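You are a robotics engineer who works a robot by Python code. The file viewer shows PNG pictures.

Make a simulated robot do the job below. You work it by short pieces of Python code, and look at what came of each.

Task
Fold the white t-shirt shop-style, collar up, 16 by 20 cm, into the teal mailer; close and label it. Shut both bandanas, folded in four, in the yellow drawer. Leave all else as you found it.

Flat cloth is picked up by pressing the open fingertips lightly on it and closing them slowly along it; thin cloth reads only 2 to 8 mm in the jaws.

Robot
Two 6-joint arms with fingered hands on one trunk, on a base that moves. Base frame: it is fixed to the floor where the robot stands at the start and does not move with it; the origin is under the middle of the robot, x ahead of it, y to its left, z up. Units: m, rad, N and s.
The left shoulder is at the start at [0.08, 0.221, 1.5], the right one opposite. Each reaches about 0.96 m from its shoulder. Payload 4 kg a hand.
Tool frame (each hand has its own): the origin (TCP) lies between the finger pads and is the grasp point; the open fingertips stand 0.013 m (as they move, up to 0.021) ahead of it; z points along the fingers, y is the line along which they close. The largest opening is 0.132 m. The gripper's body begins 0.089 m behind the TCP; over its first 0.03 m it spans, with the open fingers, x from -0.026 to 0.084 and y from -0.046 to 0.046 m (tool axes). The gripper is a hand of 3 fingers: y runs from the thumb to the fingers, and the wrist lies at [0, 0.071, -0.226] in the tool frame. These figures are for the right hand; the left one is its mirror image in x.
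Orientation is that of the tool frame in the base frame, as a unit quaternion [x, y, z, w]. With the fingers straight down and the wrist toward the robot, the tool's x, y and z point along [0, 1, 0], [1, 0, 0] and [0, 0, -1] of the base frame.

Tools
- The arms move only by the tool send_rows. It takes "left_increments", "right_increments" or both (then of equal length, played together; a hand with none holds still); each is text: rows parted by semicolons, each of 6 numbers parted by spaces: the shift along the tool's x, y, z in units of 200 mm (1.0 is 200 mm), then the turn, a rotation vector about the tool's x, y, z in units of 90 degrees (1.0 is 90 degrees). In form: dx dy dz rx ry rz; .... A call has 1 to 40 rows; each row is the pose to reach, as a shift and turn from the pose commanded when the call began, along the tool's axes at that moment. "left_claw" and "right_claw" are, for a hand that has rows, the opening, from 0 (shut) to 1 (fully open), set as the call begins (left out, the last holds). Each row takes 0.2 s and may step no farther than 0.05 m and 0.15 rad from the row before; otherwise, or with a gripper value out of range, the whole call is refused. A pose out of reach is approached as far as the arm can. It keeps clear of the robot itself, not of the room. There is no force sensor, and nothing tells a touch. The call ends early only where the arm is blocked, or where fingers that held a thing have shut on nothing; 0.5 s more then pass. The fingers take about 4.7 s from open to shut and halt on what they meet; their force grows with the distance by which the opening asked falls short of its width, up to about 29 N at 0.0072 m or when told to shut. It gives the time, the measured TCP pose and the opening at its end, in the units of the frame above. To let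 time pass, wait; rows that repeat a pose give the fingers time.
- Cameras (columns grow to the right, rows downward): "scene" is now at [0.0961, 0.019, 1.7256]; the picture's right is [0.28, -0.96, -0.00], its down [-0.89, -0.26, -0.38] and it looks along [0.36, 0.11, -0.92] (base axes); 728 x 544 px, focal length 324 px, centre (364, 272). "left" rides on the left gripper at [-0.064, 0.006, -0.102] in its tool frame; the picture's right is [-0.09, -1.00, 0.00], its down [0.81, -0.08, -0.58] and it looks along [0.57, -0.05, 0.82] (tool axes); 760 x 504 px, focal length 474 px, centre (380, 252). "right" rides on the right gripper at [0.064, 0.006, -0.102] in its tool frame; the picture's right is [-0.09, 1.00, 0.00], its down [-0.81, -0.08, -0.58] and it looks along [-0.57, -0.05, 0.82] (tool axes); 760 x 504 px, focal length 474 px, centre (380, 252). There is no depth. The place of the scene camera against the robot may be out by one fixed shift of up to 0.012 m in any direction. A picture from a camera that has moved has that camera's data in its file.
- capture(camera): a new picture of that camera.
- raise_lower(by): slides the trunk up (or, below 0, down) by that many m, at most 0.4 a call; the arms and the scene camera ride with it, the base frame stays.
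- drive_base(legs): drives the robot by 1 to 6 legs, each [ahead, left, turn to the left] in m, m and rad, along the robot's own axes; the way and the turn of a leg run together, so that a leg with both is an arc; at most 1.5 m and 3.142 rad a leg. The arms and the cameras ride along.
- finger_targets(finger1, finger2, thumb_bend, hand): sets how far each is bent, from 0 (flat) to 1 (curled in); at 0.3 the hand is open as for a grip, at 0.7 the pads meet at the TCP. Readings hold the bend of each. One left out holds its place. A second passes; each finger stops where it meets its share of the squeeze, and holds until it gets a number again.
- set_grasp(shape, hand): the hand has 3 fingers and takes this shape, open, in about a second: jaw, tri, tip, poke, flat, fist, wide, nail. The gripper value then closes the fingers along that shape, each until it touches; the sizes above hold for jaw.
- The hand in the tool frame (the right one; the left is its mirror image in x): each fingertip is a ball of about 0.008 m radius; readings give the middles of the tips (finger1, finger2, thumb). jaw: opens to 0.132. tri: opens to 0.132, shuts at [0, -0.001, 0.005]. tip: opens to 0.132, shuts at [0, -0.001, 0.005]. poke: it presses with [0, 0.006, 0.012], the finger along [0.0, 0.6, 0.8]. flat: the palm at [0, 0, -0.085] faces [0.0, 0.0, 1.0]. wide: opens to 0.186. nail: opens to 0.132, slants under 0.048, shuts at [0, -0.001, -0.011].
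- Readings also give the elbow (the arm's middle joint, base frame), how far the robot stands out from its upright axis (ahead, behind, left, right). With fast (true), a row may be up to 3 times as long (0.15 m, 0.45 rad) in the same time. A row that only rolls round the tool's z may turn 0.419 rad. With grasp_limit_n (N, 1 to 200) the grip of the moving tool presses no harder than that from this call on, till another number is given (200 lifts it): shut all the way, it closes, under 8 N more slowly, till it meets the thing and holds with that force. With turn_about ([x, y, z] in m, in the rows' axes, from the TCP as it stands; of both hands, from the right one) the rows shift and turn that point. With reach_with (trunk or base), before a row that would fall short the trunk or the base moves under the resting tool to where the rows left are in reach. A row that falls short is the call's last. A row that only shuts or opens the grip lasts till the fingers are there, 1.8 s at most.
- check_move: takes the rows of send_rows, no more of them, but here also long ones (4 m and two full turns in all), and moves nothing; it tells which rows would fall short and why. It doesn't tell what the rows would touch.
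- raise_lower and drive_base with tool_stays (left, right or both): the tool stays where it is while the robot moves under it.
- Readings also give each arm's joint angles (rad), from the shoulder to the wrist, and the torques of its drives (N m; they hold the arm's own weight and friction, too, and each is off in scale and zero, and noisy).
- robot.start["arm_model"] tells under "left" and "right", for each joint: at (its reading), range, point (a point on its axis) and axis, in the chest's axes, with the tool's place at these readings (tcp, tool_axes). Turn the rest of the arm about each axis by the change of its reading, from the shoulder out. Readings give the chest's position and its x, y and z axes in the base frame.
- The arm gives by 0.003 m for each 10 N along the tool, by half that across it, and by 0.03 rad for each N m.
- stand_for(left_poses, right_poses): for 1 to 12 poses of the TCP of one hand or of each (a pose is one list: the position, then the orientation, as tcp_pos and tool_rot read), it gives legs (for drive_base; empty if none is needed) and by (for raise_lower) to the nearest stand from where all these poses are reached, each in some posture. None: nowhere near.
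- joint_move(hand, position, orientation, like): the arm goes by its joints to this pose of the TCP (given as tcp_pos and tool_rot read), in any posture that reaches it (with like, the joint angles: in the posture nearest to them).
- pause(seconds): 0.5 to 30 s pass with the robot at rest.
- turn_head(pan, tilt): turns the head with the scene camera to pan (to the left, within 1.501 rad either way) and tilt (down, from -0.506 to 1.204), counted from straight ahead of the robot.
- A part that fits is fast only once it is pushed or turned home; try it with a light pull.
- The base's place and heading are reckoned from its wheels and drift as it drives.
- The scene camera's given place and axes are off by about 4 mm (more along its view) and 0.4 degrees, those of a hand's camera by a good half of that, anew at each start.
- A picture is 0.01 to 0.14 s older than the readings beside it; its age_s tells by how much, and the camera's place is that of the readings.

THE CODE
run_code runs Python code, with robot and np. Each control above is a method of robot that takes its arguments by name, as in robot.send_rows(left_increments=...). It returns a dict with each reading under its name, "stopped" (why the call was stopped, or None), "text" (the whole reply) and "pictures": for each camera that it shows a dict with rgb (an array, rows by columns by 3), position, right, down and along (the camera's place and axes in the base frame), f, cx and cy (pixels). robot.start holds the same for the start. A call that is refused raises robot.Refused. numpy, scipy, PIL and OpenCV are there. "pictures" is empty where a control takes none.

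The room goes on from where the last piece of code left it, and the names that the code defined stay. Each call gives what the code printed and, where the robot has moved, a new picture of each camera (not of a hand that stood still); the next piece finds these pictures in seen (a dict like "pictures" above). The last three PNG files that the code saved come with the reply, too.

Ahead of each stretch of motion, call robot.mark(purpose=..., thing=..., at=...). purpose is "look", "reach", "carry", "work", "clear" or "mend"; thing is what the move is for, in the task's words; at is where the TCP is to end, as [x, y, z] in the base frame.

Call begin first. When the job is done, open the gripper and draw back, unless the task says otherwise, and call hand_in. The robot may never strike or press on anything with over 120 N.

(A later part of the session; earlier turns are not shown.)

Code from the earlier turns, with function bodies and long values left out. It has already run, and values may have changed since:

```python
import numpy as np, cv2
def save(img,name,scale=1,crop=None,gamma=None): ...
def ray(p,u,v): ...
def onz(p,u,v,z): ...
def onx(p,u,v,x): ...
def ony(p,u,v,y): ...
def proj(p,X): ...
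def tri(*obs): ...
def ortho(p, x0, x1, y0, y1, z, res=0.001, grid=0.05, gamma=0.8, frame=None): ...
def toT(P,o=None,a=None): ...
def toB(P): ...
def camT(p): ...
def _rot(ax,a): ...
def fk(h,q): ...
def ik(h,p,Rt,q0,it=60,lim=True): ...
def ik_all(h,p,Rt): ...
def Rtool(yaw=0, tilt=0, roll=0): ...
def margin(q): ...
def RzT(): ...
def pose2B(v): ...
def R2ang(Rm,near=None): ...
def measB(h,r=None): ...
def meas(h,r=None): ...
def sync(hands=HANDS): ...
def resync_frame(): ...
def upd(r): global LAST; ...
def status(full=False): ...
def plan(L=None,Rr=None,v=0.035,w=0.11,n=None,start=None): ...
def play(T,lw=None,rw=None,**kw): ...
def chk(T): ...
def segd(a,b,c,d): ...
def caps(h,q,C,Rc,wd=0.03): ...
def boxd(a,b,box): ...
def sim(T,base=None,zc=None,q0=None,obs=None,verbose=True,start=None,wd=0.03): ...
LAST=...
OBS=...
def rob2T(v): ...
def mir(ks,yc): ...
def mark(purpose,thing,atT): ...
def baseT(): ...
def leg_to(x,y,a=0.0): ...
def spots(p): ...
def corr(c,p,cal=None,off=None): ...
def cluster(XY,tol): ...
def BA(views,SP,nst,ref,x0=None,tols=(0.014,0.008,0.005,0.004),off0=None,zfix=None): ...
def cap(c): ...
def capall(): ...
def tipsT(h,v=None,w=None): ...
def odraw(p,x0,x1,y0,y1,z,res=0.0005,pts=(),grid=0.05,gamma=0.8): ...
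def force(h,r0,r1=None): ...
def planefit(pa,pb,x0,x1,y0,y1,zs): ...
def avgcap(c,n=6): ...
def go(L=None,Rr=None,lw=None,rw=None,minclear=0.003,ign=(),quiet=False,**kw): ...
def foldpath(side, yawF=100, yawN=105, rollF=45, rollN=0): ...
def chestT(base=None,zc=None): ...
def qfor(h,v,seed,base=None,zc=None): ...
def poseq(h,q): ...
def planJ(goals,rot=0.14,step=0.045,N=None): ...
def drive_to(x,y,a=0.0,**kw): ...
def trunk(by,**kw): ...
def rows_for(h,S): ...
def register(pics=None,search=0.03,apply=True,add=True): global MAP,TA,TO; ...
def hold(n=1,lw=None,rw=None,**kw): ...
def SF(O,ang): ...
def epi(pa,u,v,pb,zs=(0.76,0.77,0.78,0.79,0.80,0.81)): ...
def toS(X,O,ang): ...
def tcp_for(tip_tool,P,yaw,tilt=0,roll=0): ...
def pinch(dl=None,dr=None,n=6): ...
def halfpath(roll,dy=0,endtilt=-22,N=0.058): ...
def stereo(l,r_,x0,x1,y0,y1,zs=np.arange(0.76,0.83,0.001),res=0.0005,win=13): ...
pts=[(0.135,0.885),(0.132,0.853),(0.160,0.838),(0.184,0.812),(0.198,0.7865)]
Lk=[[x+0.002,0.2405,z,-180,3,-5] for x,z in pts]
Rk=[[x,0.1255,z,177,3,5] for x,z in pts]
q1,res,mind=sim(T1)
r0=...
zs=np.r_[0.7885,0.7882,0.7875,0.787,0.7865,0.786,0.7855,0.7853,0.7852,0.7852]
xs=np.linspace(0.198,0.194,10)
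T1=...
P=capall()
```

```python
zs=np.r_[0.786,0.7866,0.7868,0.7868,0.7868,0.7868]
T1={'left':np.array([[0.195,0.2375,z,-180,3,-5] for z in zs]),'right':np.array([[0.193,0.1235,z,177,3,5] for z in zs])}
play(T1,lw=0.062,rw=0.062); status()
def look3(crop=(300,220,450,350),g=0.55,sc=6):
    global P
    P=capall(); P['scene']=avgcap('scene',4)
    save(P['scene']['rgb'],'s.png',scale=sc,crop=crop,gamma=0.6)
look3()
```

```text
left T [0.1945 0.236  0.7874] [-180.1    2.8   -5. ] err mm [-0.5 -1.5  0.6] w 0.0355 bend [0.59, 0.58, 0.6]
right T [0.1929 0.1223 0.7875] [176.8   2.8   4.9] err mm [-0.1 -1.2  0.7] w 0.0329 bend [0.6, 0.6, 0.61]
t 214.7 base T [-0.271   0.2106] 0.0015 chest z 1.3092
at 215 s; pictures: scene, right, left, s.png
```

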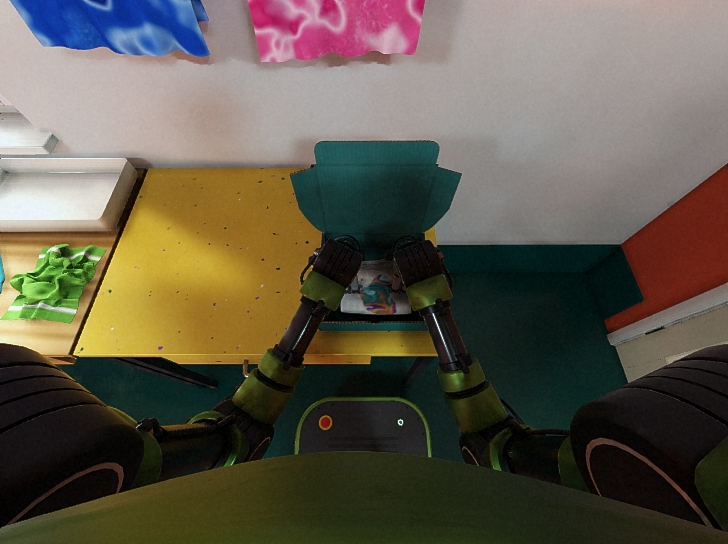

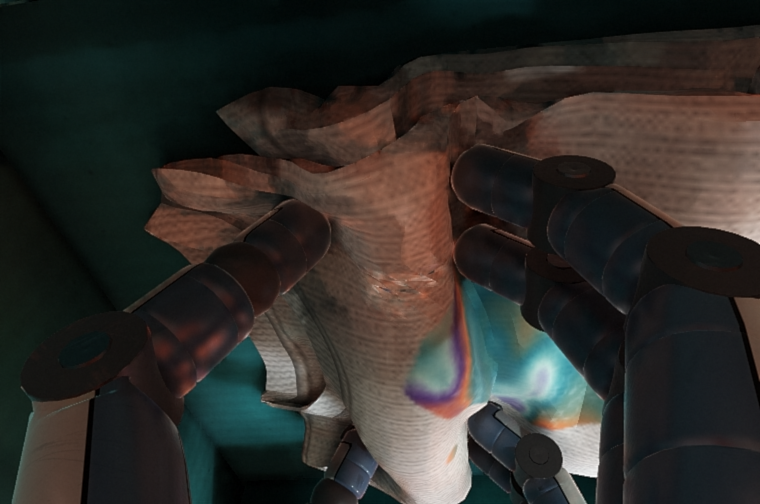

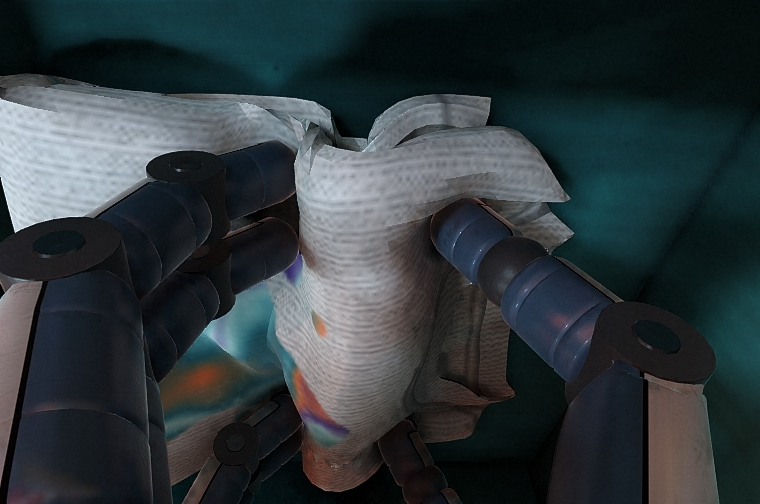

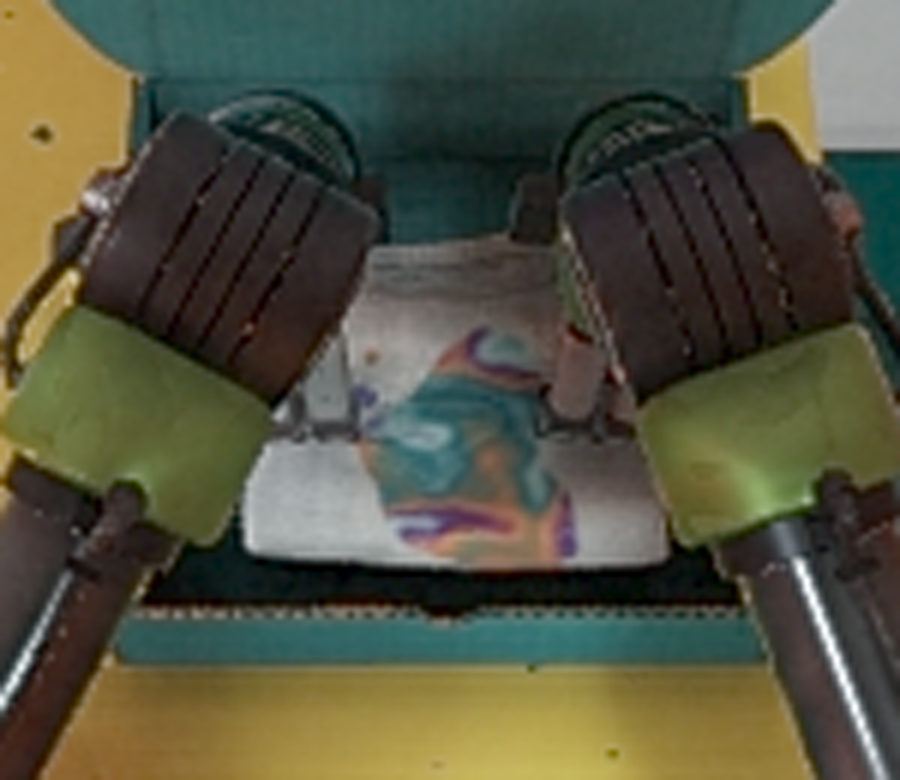

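```python
zs=np.r_[0.7878,0.7882,0.7882,0.7882,0.7882]; xs=np.r_[0.0005,0.0015,0.003,0.004,0.004]
T1={'left':np.array([[0.195+x,0.237,z,-180,3,-5] for x,z in zip(xs,zs)]),'right':np.array([[0.193+x,0.123,z,177,3,5] for x,z in zip(xs,zs)])}
play(T1,lw=0.062,rw=0.062); status()
look3()
```

```text
left T [0.1991 0.2359 0.7883] [-180.1    2.8   -5. ] err mm [ 0.1 -1.1  0.1] w 0.0355 bend [0.59, 0.58, 0.6]
right T [0.1962 0.1222 0.7881] [176.8   2.8   4.9] err mm [-0.8 -0.8 -0.1] w 0.0319 bend [0.6, 0.6, 0.61]
t 216.4 base T [-0.271   0.2106] 0.0015 chest z 1.3092
at 216 s; pictures: scene, right, left, s.png
```

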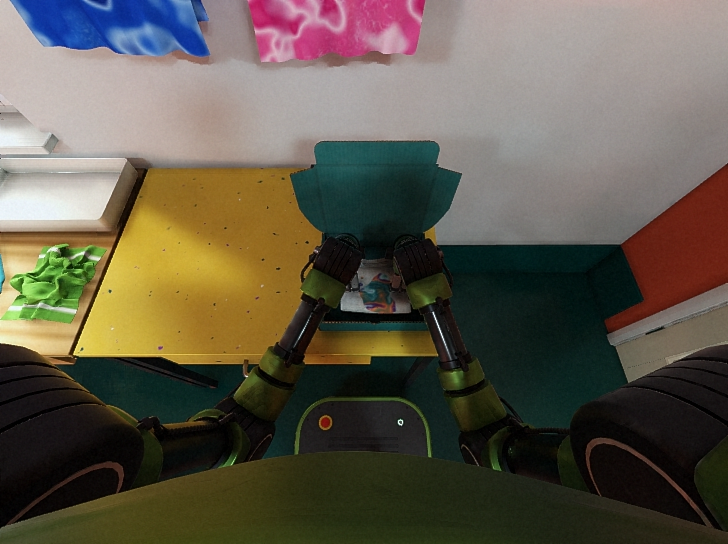

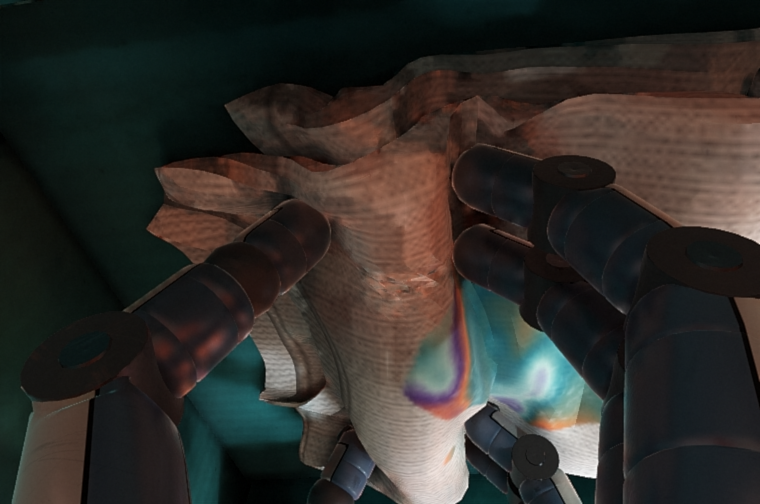

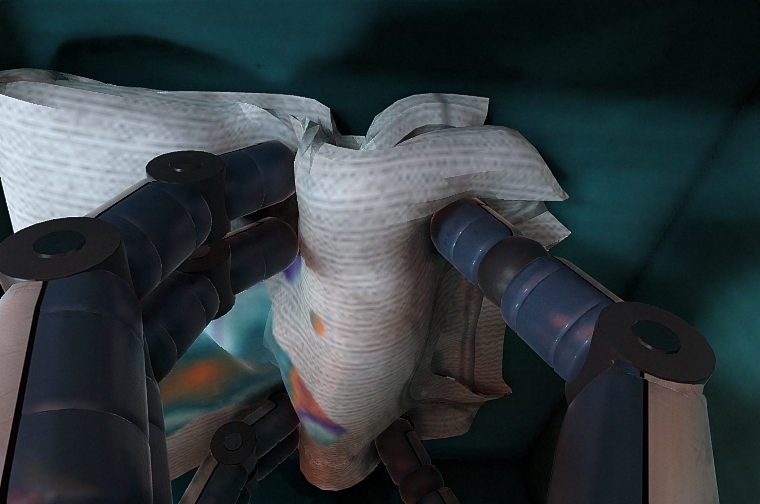

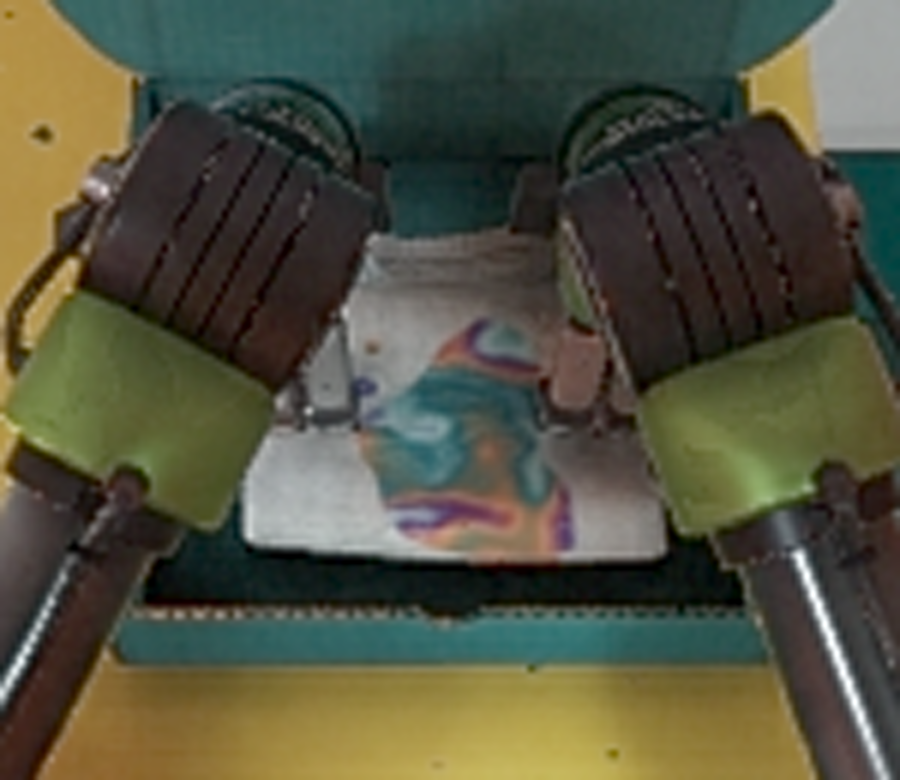

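```python
zs=np.r_[0.7882,0.788,0.7876,0.7872,0.787]; xs=np.r_[0,0,-0.001,-0.002,-0.002]
T1={'left':np.array([[0.199+x,0.2365,z,-180,3,-5] for x,z in zip(xs,zs)]),'right':np.array([[0.197+x,0.1225,z,177,3,5] for x,z in zip(xs,zs)])}
play(T1,lw=0.067,rw=0.067); status()
look3()
```

```text
left T [0.1968 0.2347 0.7874] [-180.1    2.8   -5. ] err mm [-0.2 -1.8  0.4] w 0.053 bend [0.53, 0.53, 0.55]
right T [0.1948 0.1211 0.7878] [176.8   2.8   4.9] err mm [-0.2 -1.4  0.8] w 0.0674 bend [0.49, 0.5, 0.5]
t 218.7 base T [-0.271   0.2106] 0.0015 chest z 1.3092
at 221 s; pictures: scene, right, left, s.png
```

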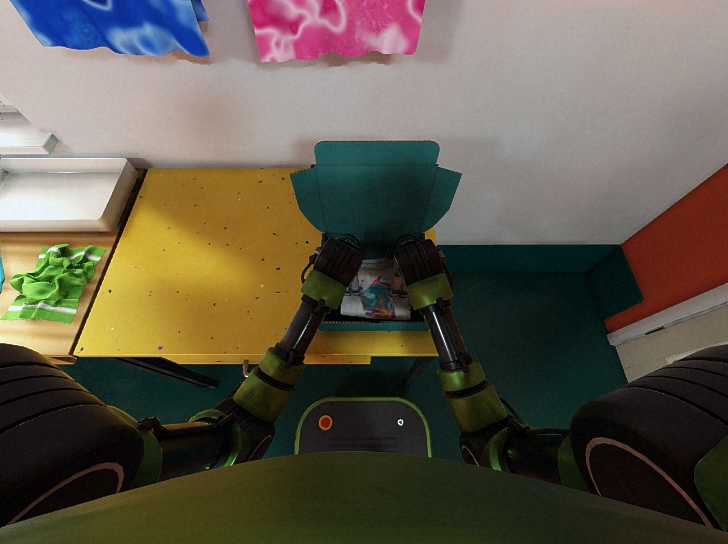

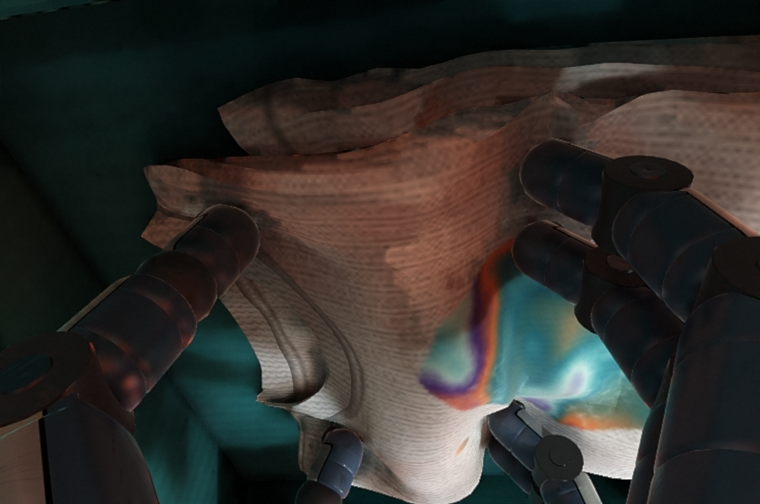

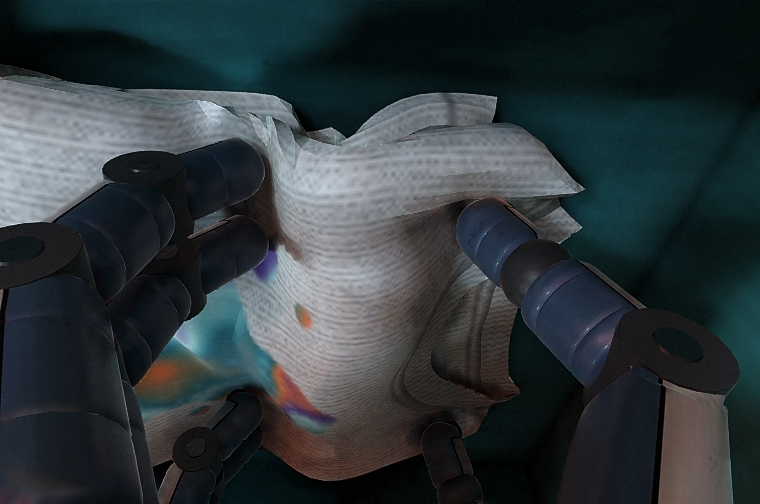

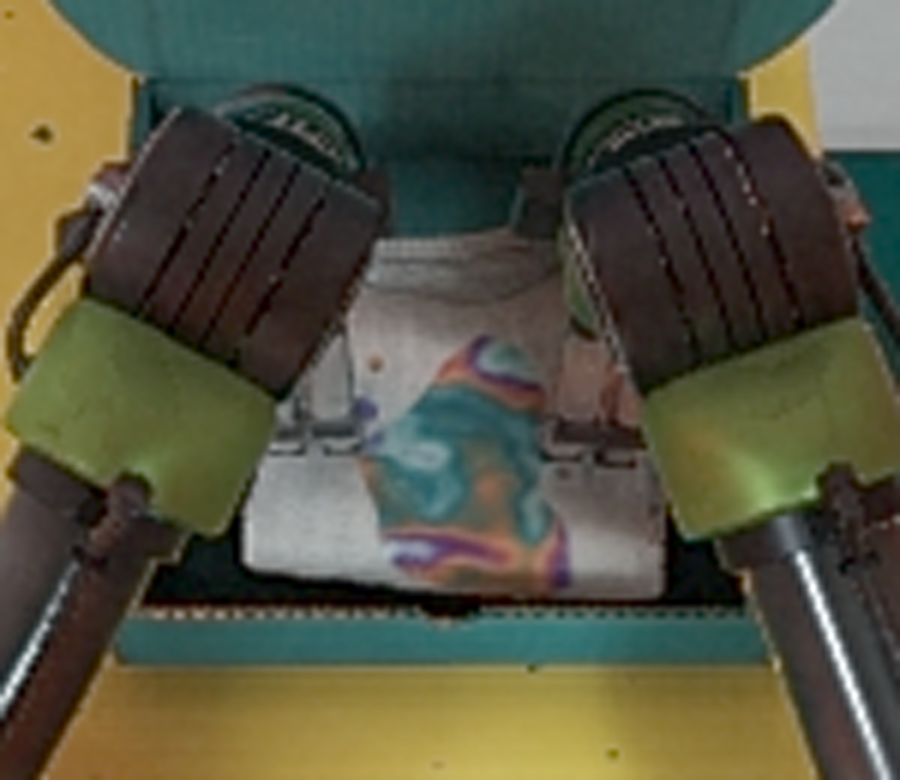

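```python
s_=P['scene']
for nm,u,v in[('fold L',300+250/6,220+568/6),('fold R',300+660/6,220+597/6),('collar',300+450/6,220+238/6)]:
    print(nm,[np.round(onz(s_,u,v,z),3) for z in(0.775,0.785,0.795)])
print('L sh',[onz(P['left'],584,190,z) for z in(0.775,0.785,0.795)])
print('R sh',[onz(P['right'],145,167,z) for z in(0.775,0.785,0.795)])
print('L hem',[onz(P['left'],496,97,z) for z in(0.765,0.775)])
print('R hem',[onz(P['right'],220,110,z) for z in(0.765,0.775)])
print('back corner',[onz(P['left'],700,180,z) for z in(0.763,0.765)],[onz(P['left'],630,280,z) for z in(0.763,0.765)])
print(tipsT('left'),tipsT('right'))
```

```text
fold L [array([0.098, 0.263, 0.775]), array([0.094, 0.262, 0.785]), array([0.09 , 0.262, 0.795])]
fold R [array([0.084, 0.095, 0.775]), array([0.081, 0.096, 0.785]), array([0.077, 0.098, 0.795])]
collar [array([0.253, 0.177, 0.775]), array([0.247, 0.178, 0.785]), array([0.241, 0.178, 0.795])]
L sh [array([0.2568, 0.243 , 0.775 ]), array([0.2506, 0.2491, 0.785 ]), array([0.2443, 0.2551, 0.795 ])]
R sh [array([0.2558, 0.1008, 0.775 ]), array([0.2489, 0.0959, 0.785 ]), array([0.2419, 0.0909, 0.795 ])]
L hem [array([0.2281, 0.2637, 0.765 ]), array([0.2247, 0.2676, 0.775 ])]
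R hem [array([0.2349, 0.0922, 0.765 ]), array([0.2303, 0.0885, 0.775 ])]
back corner [array([0.2998, 0.2419, 0.763 ]), array([0.298, 0.243, 0.765])] [array([0.2967, 0.1985, 0.763 ]), array([0.2949, 0.2003, 0.765 ])]
[[0.1613 0.2462 0.78  ]
 [0.1607 0.2215 0.7817]
 [0.229  0.2344 0.7862]] [[0.1526 0.1125 0.78  ]
 [0.154  0.1356 0.7824]
 [0.2374 0.1187 0.7854]]
at 221 s; pictures: none, as the robot has not moved
```

```python
for u,v in[(265,452),(295,472),(330,481),(380,468),(420,455),(480,425)]: print('R side',ony(P['left'],u,v,0.10))
for u,v in[(330,470),(370,493),(440,504),(470,495),(484,470),(600,478)]: print('L side',ony(P['right'],u,v,0.255))
print('print tip',tri((P['left'],333,420),(P['right'],422,378)))
print('collar low',tri((P['left'],392,385),(P['right'],362,385)))
print('dot',tri((P['left'],303,317),(P['right'],463,444)))
save(P['left']['rgb'],'l.png',gamma=0.55); save(P['right']['rgb'],'r.png',gamma=0.55)
```

```text
R side [0.1605 0.1    0.78  ]
R side [0.1746 0.1    0.789 ]
R side [0.19   0.1    0.7928]
R side [0.2122 0.1    0.7871]
R side [0.231 0.1   0.781]
R side [0.2626 0.1    0.7655]
L side [0.2392 0.255  0.7827]
L side [0.2203 0.255  0.7933]
L side [0.1906 0.255  0.7984]
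L side [0.1781 0.255  0.7951]
L side [0.171  0.255  0.7849]
L side [0.1248 0.255  0.7897]
print tip (array([0.1896, 0.1635, 0.8008]), [0.0001, 0.0001])
collar low (array([0.2091, 0.1746, 0.7943]), [0.0005, 0.0005])
dot (array([0.1795, 0.2099, 0.7966]), [0.0001, 0.0001])
at 221 s; pictures: l.png, r.png
```

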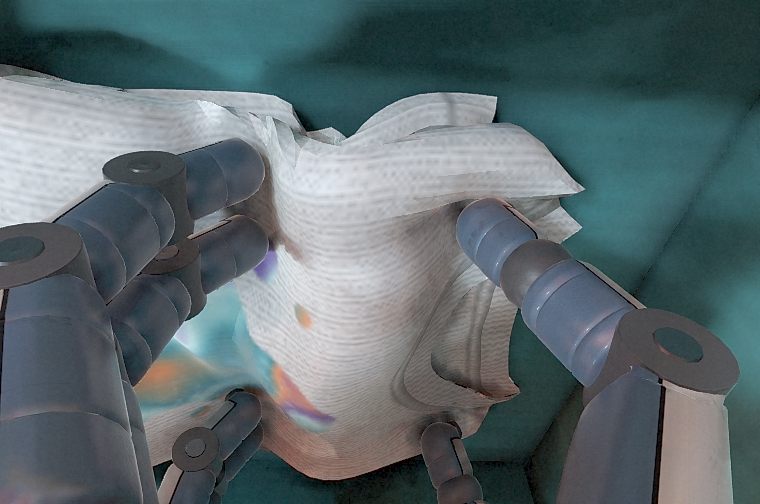

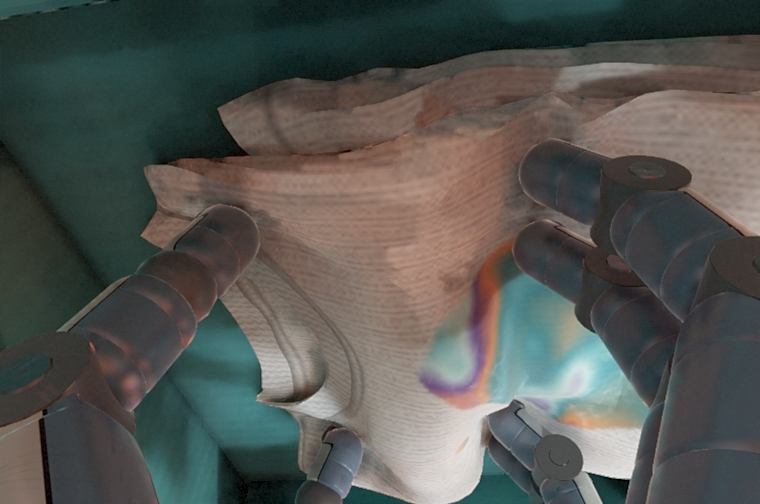

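```python
mark('reach','white t-shirt',[0.187,0.18,0.825])
go([[0.196,0.2355,0.812,-180,1,-4.5]],[[0.194,0.1215,0.812,178,1,4.5]],lw=0.056,rw=0.064,v=0.02,quiet=True)
go([[0.186,0.2355,0.828,-180,-1,-4]],[[0.186,0.1215,0.828,179,-1,4]],lw=0.042,rw=0.042,n=[3],quiet=True)
look3(); save(P['left']['rgb'],'l.png',gamma=0.55); save(P['right']['rgb'],'r.png',gamma=0.55)
```

```text
STOPPED: stopped in row 3 (right hand): the held thing left the tool; the commanded pose is now the measured one
t: 221.7
left_tcp_pos: [0.496, 0.122, 0.8118]
left_tool_rot: [0.754, -0.655, 0.035, 0.02]
left_gripper_width: 0.0552
left_shape: jaw
left_bend: [0.53, 0.53, 0.53]
left_fingertips: [[-0.0119, 0.0359, 0.0057], [0.0127, 0.0363, 0.005], [0.0, -0.0372, 0.0038]]
left_joint angles: [-0.525, -0.01, 0.0, 1.993, -0.291, -1.323, -2.613]
left_joint torques: [-0.1, 9.9, -2.09, 5.72, -0.32, 0.22, -0.28]
left_elbow: [0.114, 0.252, 0.934]
right_tcp_pos: [0.5095, 0.0088, 0.8115]
right_tool_rot: [0.743, -0.668, -0.026, -0.033]
right_gripper_width: 0.0631
right_shape: jaw
right_bend: [0.51, 0.51, 0.51]
right_fin
left T [0.1959 0.2343 0.8118] [-180.     0.9   -4.5] err mm [0. 0. 0.] w 0.0552 bend [0.53, 0.53, 0.53]
right T [0.1935 0.1203 0.8115] [178.1   1.    4.7] err mm [0. 0. 0.] w 0.0631 bend [0.51, 0.51, 0.51]
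t 221.7 base T [-0.2709  0.2106] 0.0015 chest z 1.3092
left T [0.1856 0.2351 0.8284] [-179.8   -0.8   -3.9] err mm [-0.4 -0.4  0.4] w 0.0413 bend [0.57, 0.57, 0.57]
right T [0.186  0.1218 0.8278] [179.   -0.9   4.1] err mm [-0.   0.3 -0.2] w 0.042 bend [0.58, 0.58, 0.57]
t 223.1 base T [-0.271   0.2106] 0.0015 chest z 1.3092
at 223 s; pictures: scene, right, left, s.png, l.png, r.png
```

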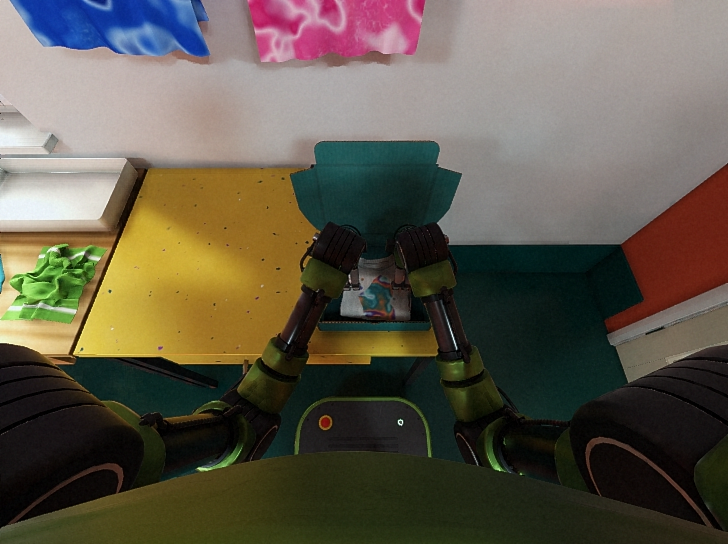

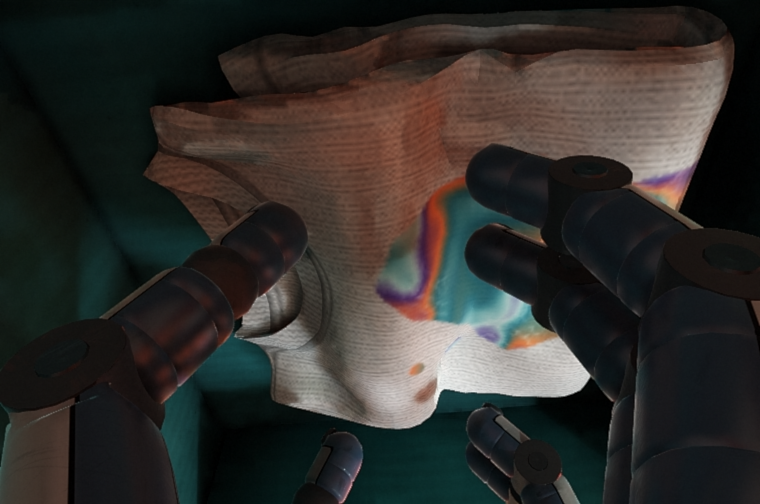

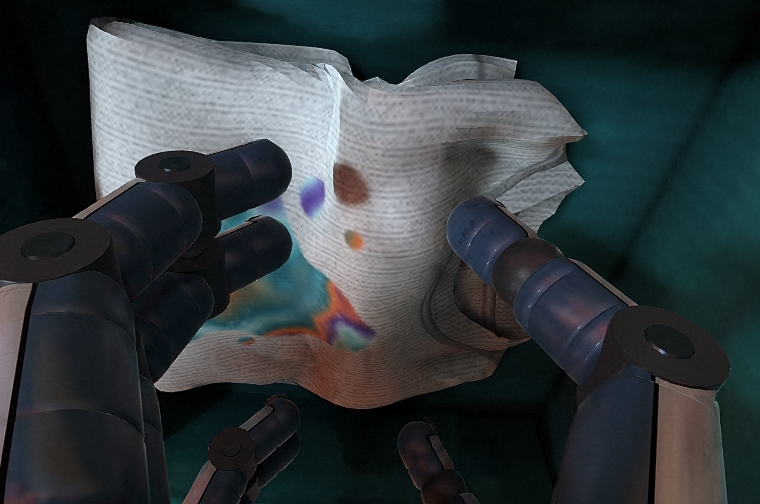

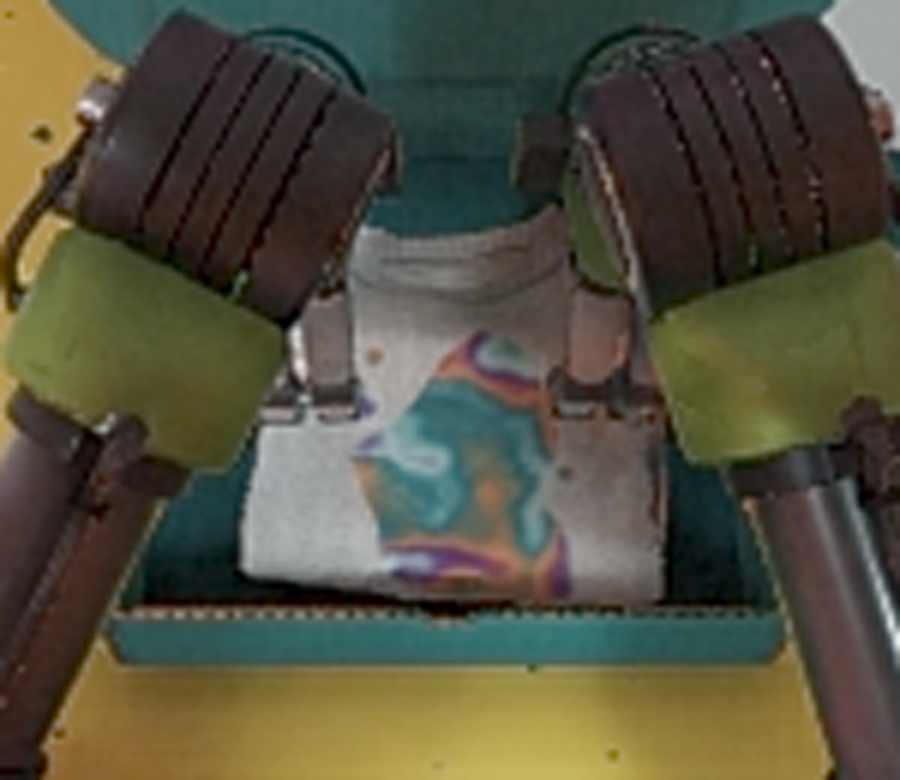

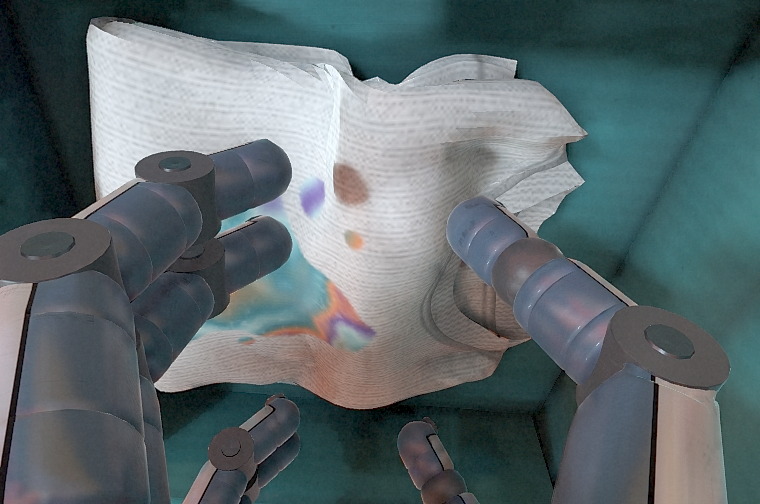

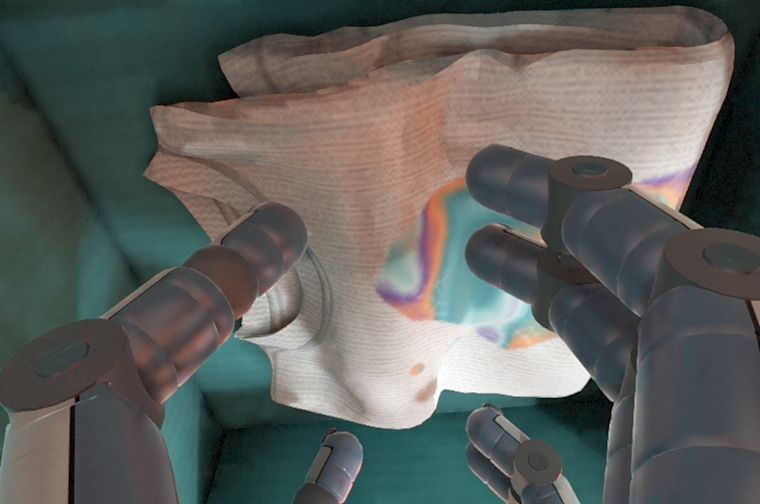

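```python
l,r_=P['left'],P['right']
for nm,a,b in[('L sh',(586,135),(272,398)),('R sh',(490,374),(152,107)),('R neck',(497,352),(144,175)),('L neck',(584,182),(235,335)),('fold R',(156,386),(733,40)),('fold L',(89,30),(588,385)),('dot',(354,240),(417,370)),('brown',(352,183),(428,392))]:
    print(nm,tri((l,*a),(r_,*b)))
print('L hem',[onz(l,517,61,z) for z in(0.765,0.775)]);print('R hem',[onz(r_,220,57,z) for z in(0.765,0.775)])
print('corner back-left',onz(r_,222,430,0.763),'back-right',onz(l,541,411,0.763))
save(odraw(l,0.05,0.31,0.04,0.32,0.782,res=0.0004,grid=0.02,gamma=0.55),'ol.png');save(odraw(r_,0.05,0.31,0.04,0.32,0.782,res=0.0004,grid=0.02,gamma=0.55),'or.png')
```

```text
L sh (array([0.2532, 0.2479, 0.7839]), [0.0003, 0.0003])
R sh (array([0.2593, 0.1028, 0.77  ]), [0.0001, 0.0001])
R neck (array([0.2626, 0.1234, 0.7749]), [0.006, 0.006])
L neck (array([0.2684, 0.2208, 0.765 ]), [0.0002, 0.0002])
fold R (array([0.0869, 0.0962, 0.7882]), [0.0004, 0.0004])
fold L (array([0.0963, 0.2631, 0.7804]), [0.0014, 0.0014])
dot (array([0.1807, 0.2109, 0.8023]), [0.0001, 0.0001])
brown (array([0.1777, 0.2311, 0.7994]), [0.001, 0.001])
L hem [array([0.2297, 0.2632, 0.765 ]), array([0.2269, 0.266 , 0.775 ])]
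R hem [array([0.234 , 0.0912, 0.765 ]), array([0.2307, 0.0886, 0.775 ])]
corner back-left [0.3027 0.3064 0.763 ] back-right [0.3021 0.0617 0.763 ]
at 223 s; pictures: ol.png, or.png
```

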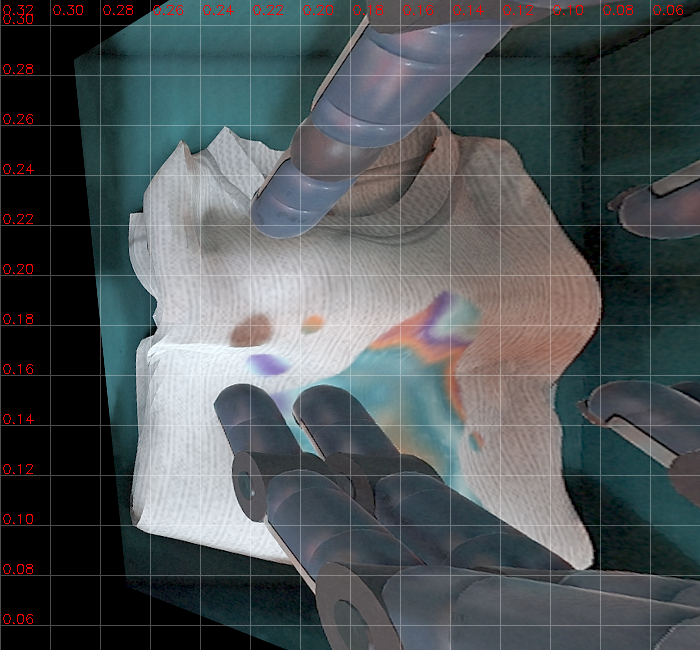

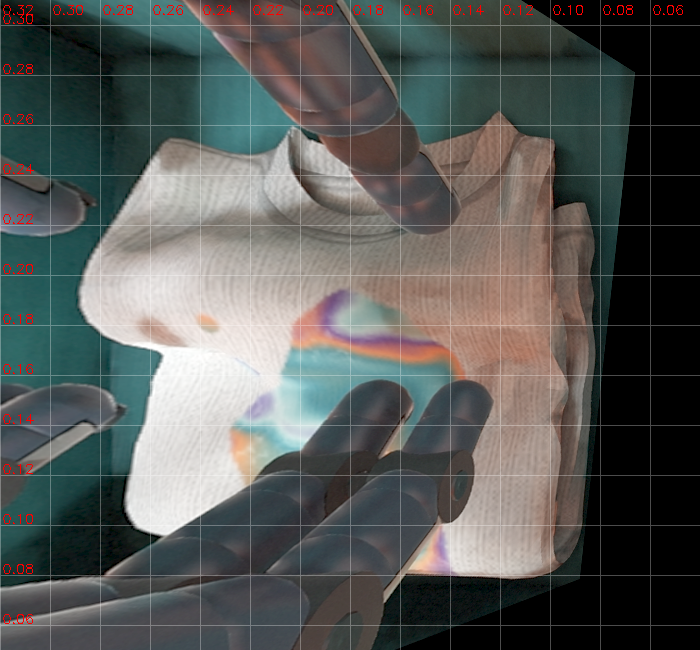

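```python
for t in(-1,-2,-3): print(t,tipsT('left',[0.179,0.236,0.786,-180,t,-4],0.05))
mark('work','white t-shirt',[0.19,0.18,0.786])
go([[0.181,0.2365,0.7858,-180,-2,-4]],[[0.179,0.1225,0.7858,179,-2,4]],lw=0.050,rw=0.054,n=[5],quiet=True)
print(tipsT('left'),tipsT('right'))
look3(); save(P['left']['rgb'],'l.png',gamma=0.55); save(P['right']['rgb'],'r.png',gamma=0.55)
```

```text
-1 [[0.1459 0.2477 0.7808]
 [0.1459 0.2237 0.7824]
 [0.2129 0.2357 0.7814]]
-2 [[0.1458 0.2477 0.7813]
 [0.1458 0.2238 0.783 ]
 [0.2128 0.2356 0.7808]]
-3 [[0.1458 0.2477 0.7819]
 [0.1458 0.2238 0.7836]
 [0.2127 0.2356 0.7802]]
left T [0.181  0.2364 0.7871] [-179.8   -1.8   -3.9] err mm [-0.  -0.1  1.3] w 0.0492 bend [0.55, 0.55, 0.55]
right T [0.1788 0.1224 0.787 ] [179.   -2.    4.1] err mm [-0.2 -0.1  1.2] w 0.0538 bend [0.54, 0.54, 0.53]
t 224.6 base T [-0.2709  0.2106] 0.0015 chest z 1.3093
[[0.1484 0.248  0.7816]
 [0.1476 0.224  0.7847]
 [0.2153 0.2367 0.782 ]] [[0.1434 0.1115 0.782 ]
 [0.1449 0.1357 0.7836]
 [0.2145 0.1225 0.7811]]
at 225 s; pictures: scene, right, left, s.png, l.png, r.png
```

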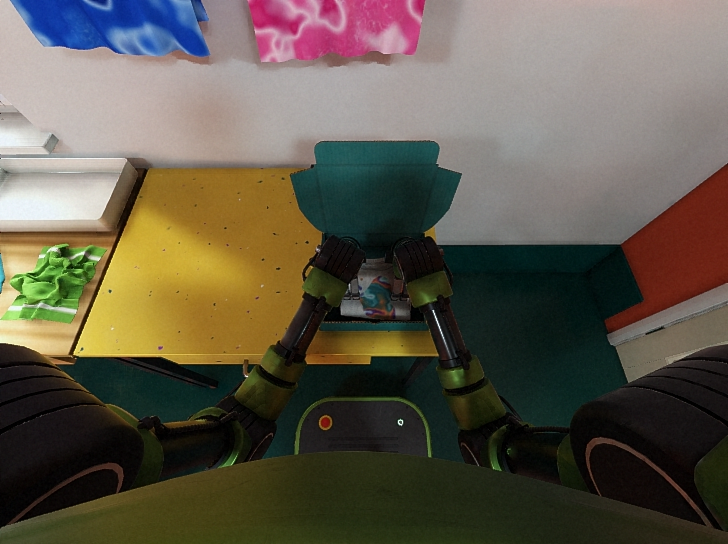

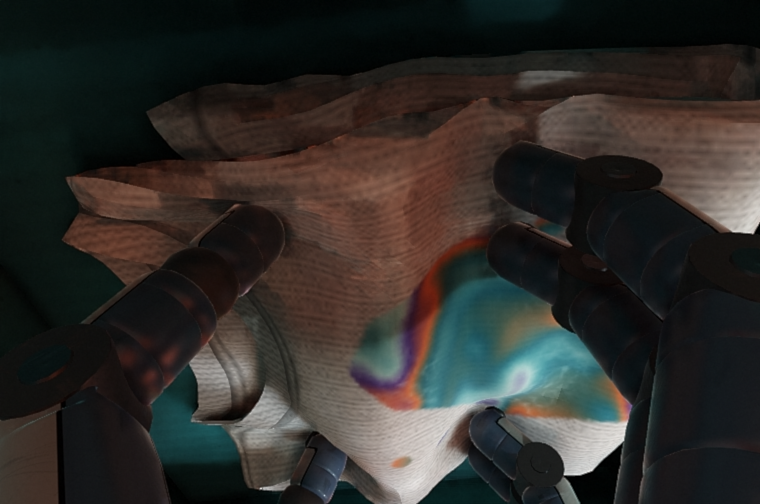

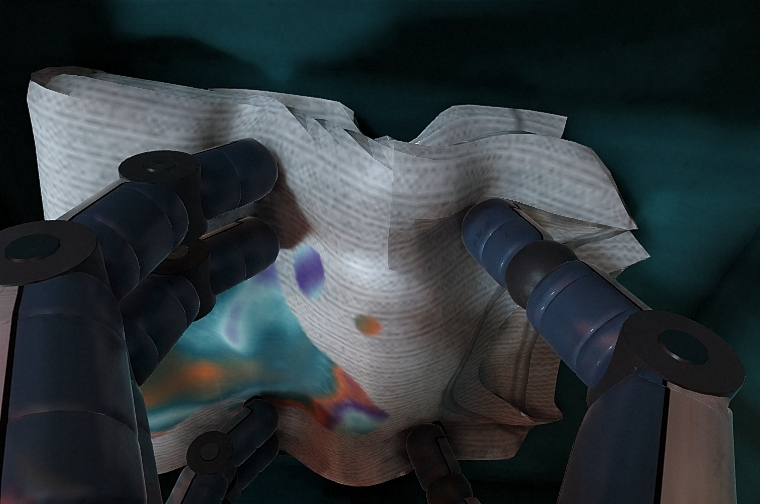

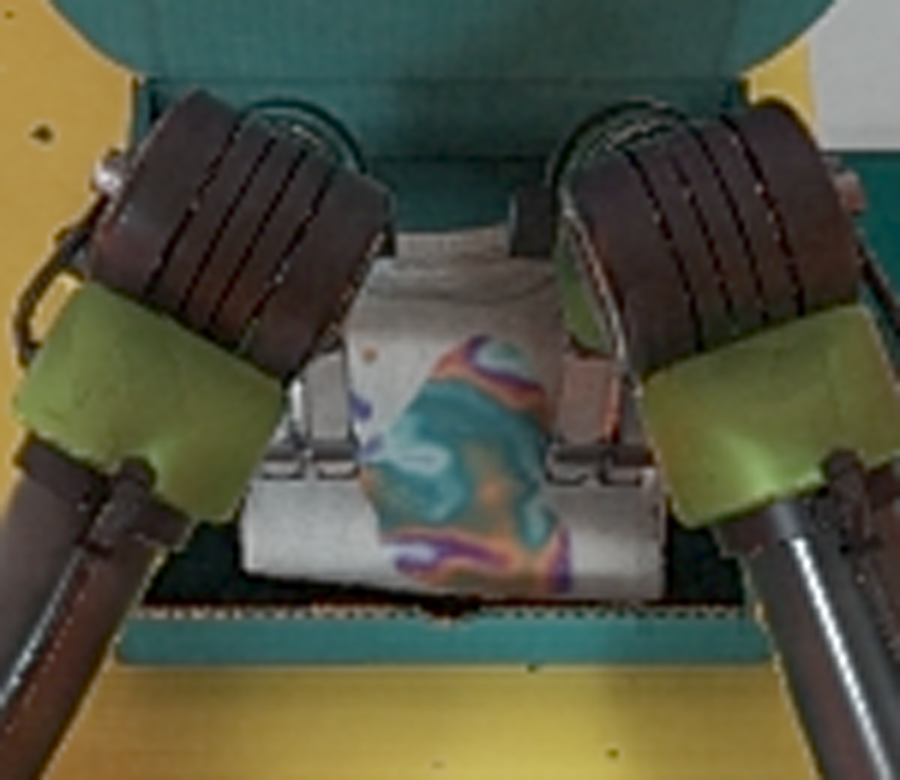

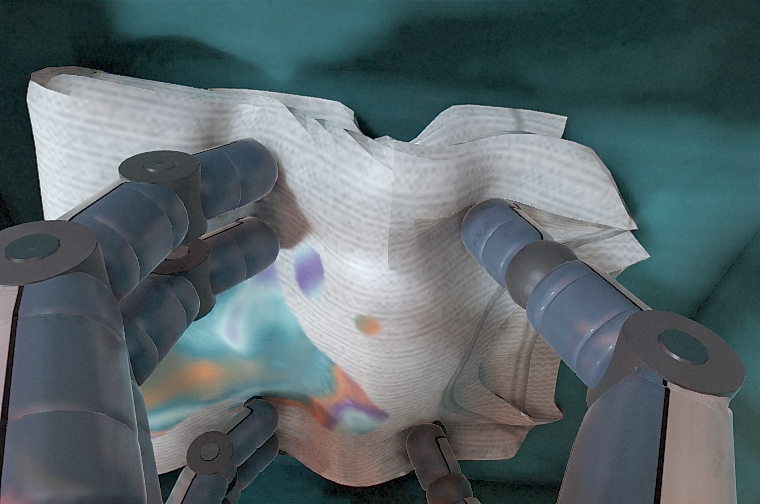

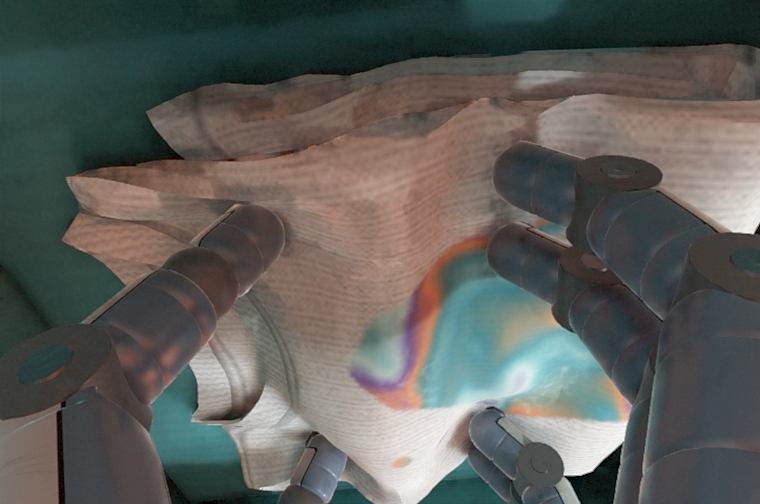

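```python
u=np.r_[0.05,0.22,0.42,0.62,0.82,0.95,1.0]
T1={'left':np.array([[0.181+0.011*a,0.2365,0.7867-0.0006*a,-180,-2,-4] for a in u]),'right':np.array([[0.179+0.014*a,0.1225,0.7866-0.0005*a,179,-2,4] for a in u])}
play(T1,lw=0.081,rw=0.079); status(); print(tipsT('left'),tipsT('right'))
look3(); save(P['left']['rgb'],'l.png',gamma=0.55); save(P['right']['rgb'],'r.png',gamma=0.55)
```

```text
left T [0.1917 0.2363 0.7866] [-179.8   -1.9   -3.8] err mm [-0.3 -0.2  0.5] w 0.0317 bend [0.6, 0.63, 0.6]
right T [0.1927 0.1226 0.7863] [178.9  -2.1   4.1] err mm [-0.3  0.1  0.2] w 0.0307 bend [0.6, 0.63, 0.6]
t 227.1 base T [-0.271   0.2106] 0.0015 chest z 1.3092
[[0.1673 0.2478 0.7819]
 [0.1712 0.224  0.7827]
 [0.2161 0.2355 0.7817]] [[0.168  0.1111 0.7808]
 [0.1728 0.1352 0.7827]
 [0.2157 0.1228 0.7816]]
at 229 s; pictures: scene, right, left, s.png, l.png, r.png
```

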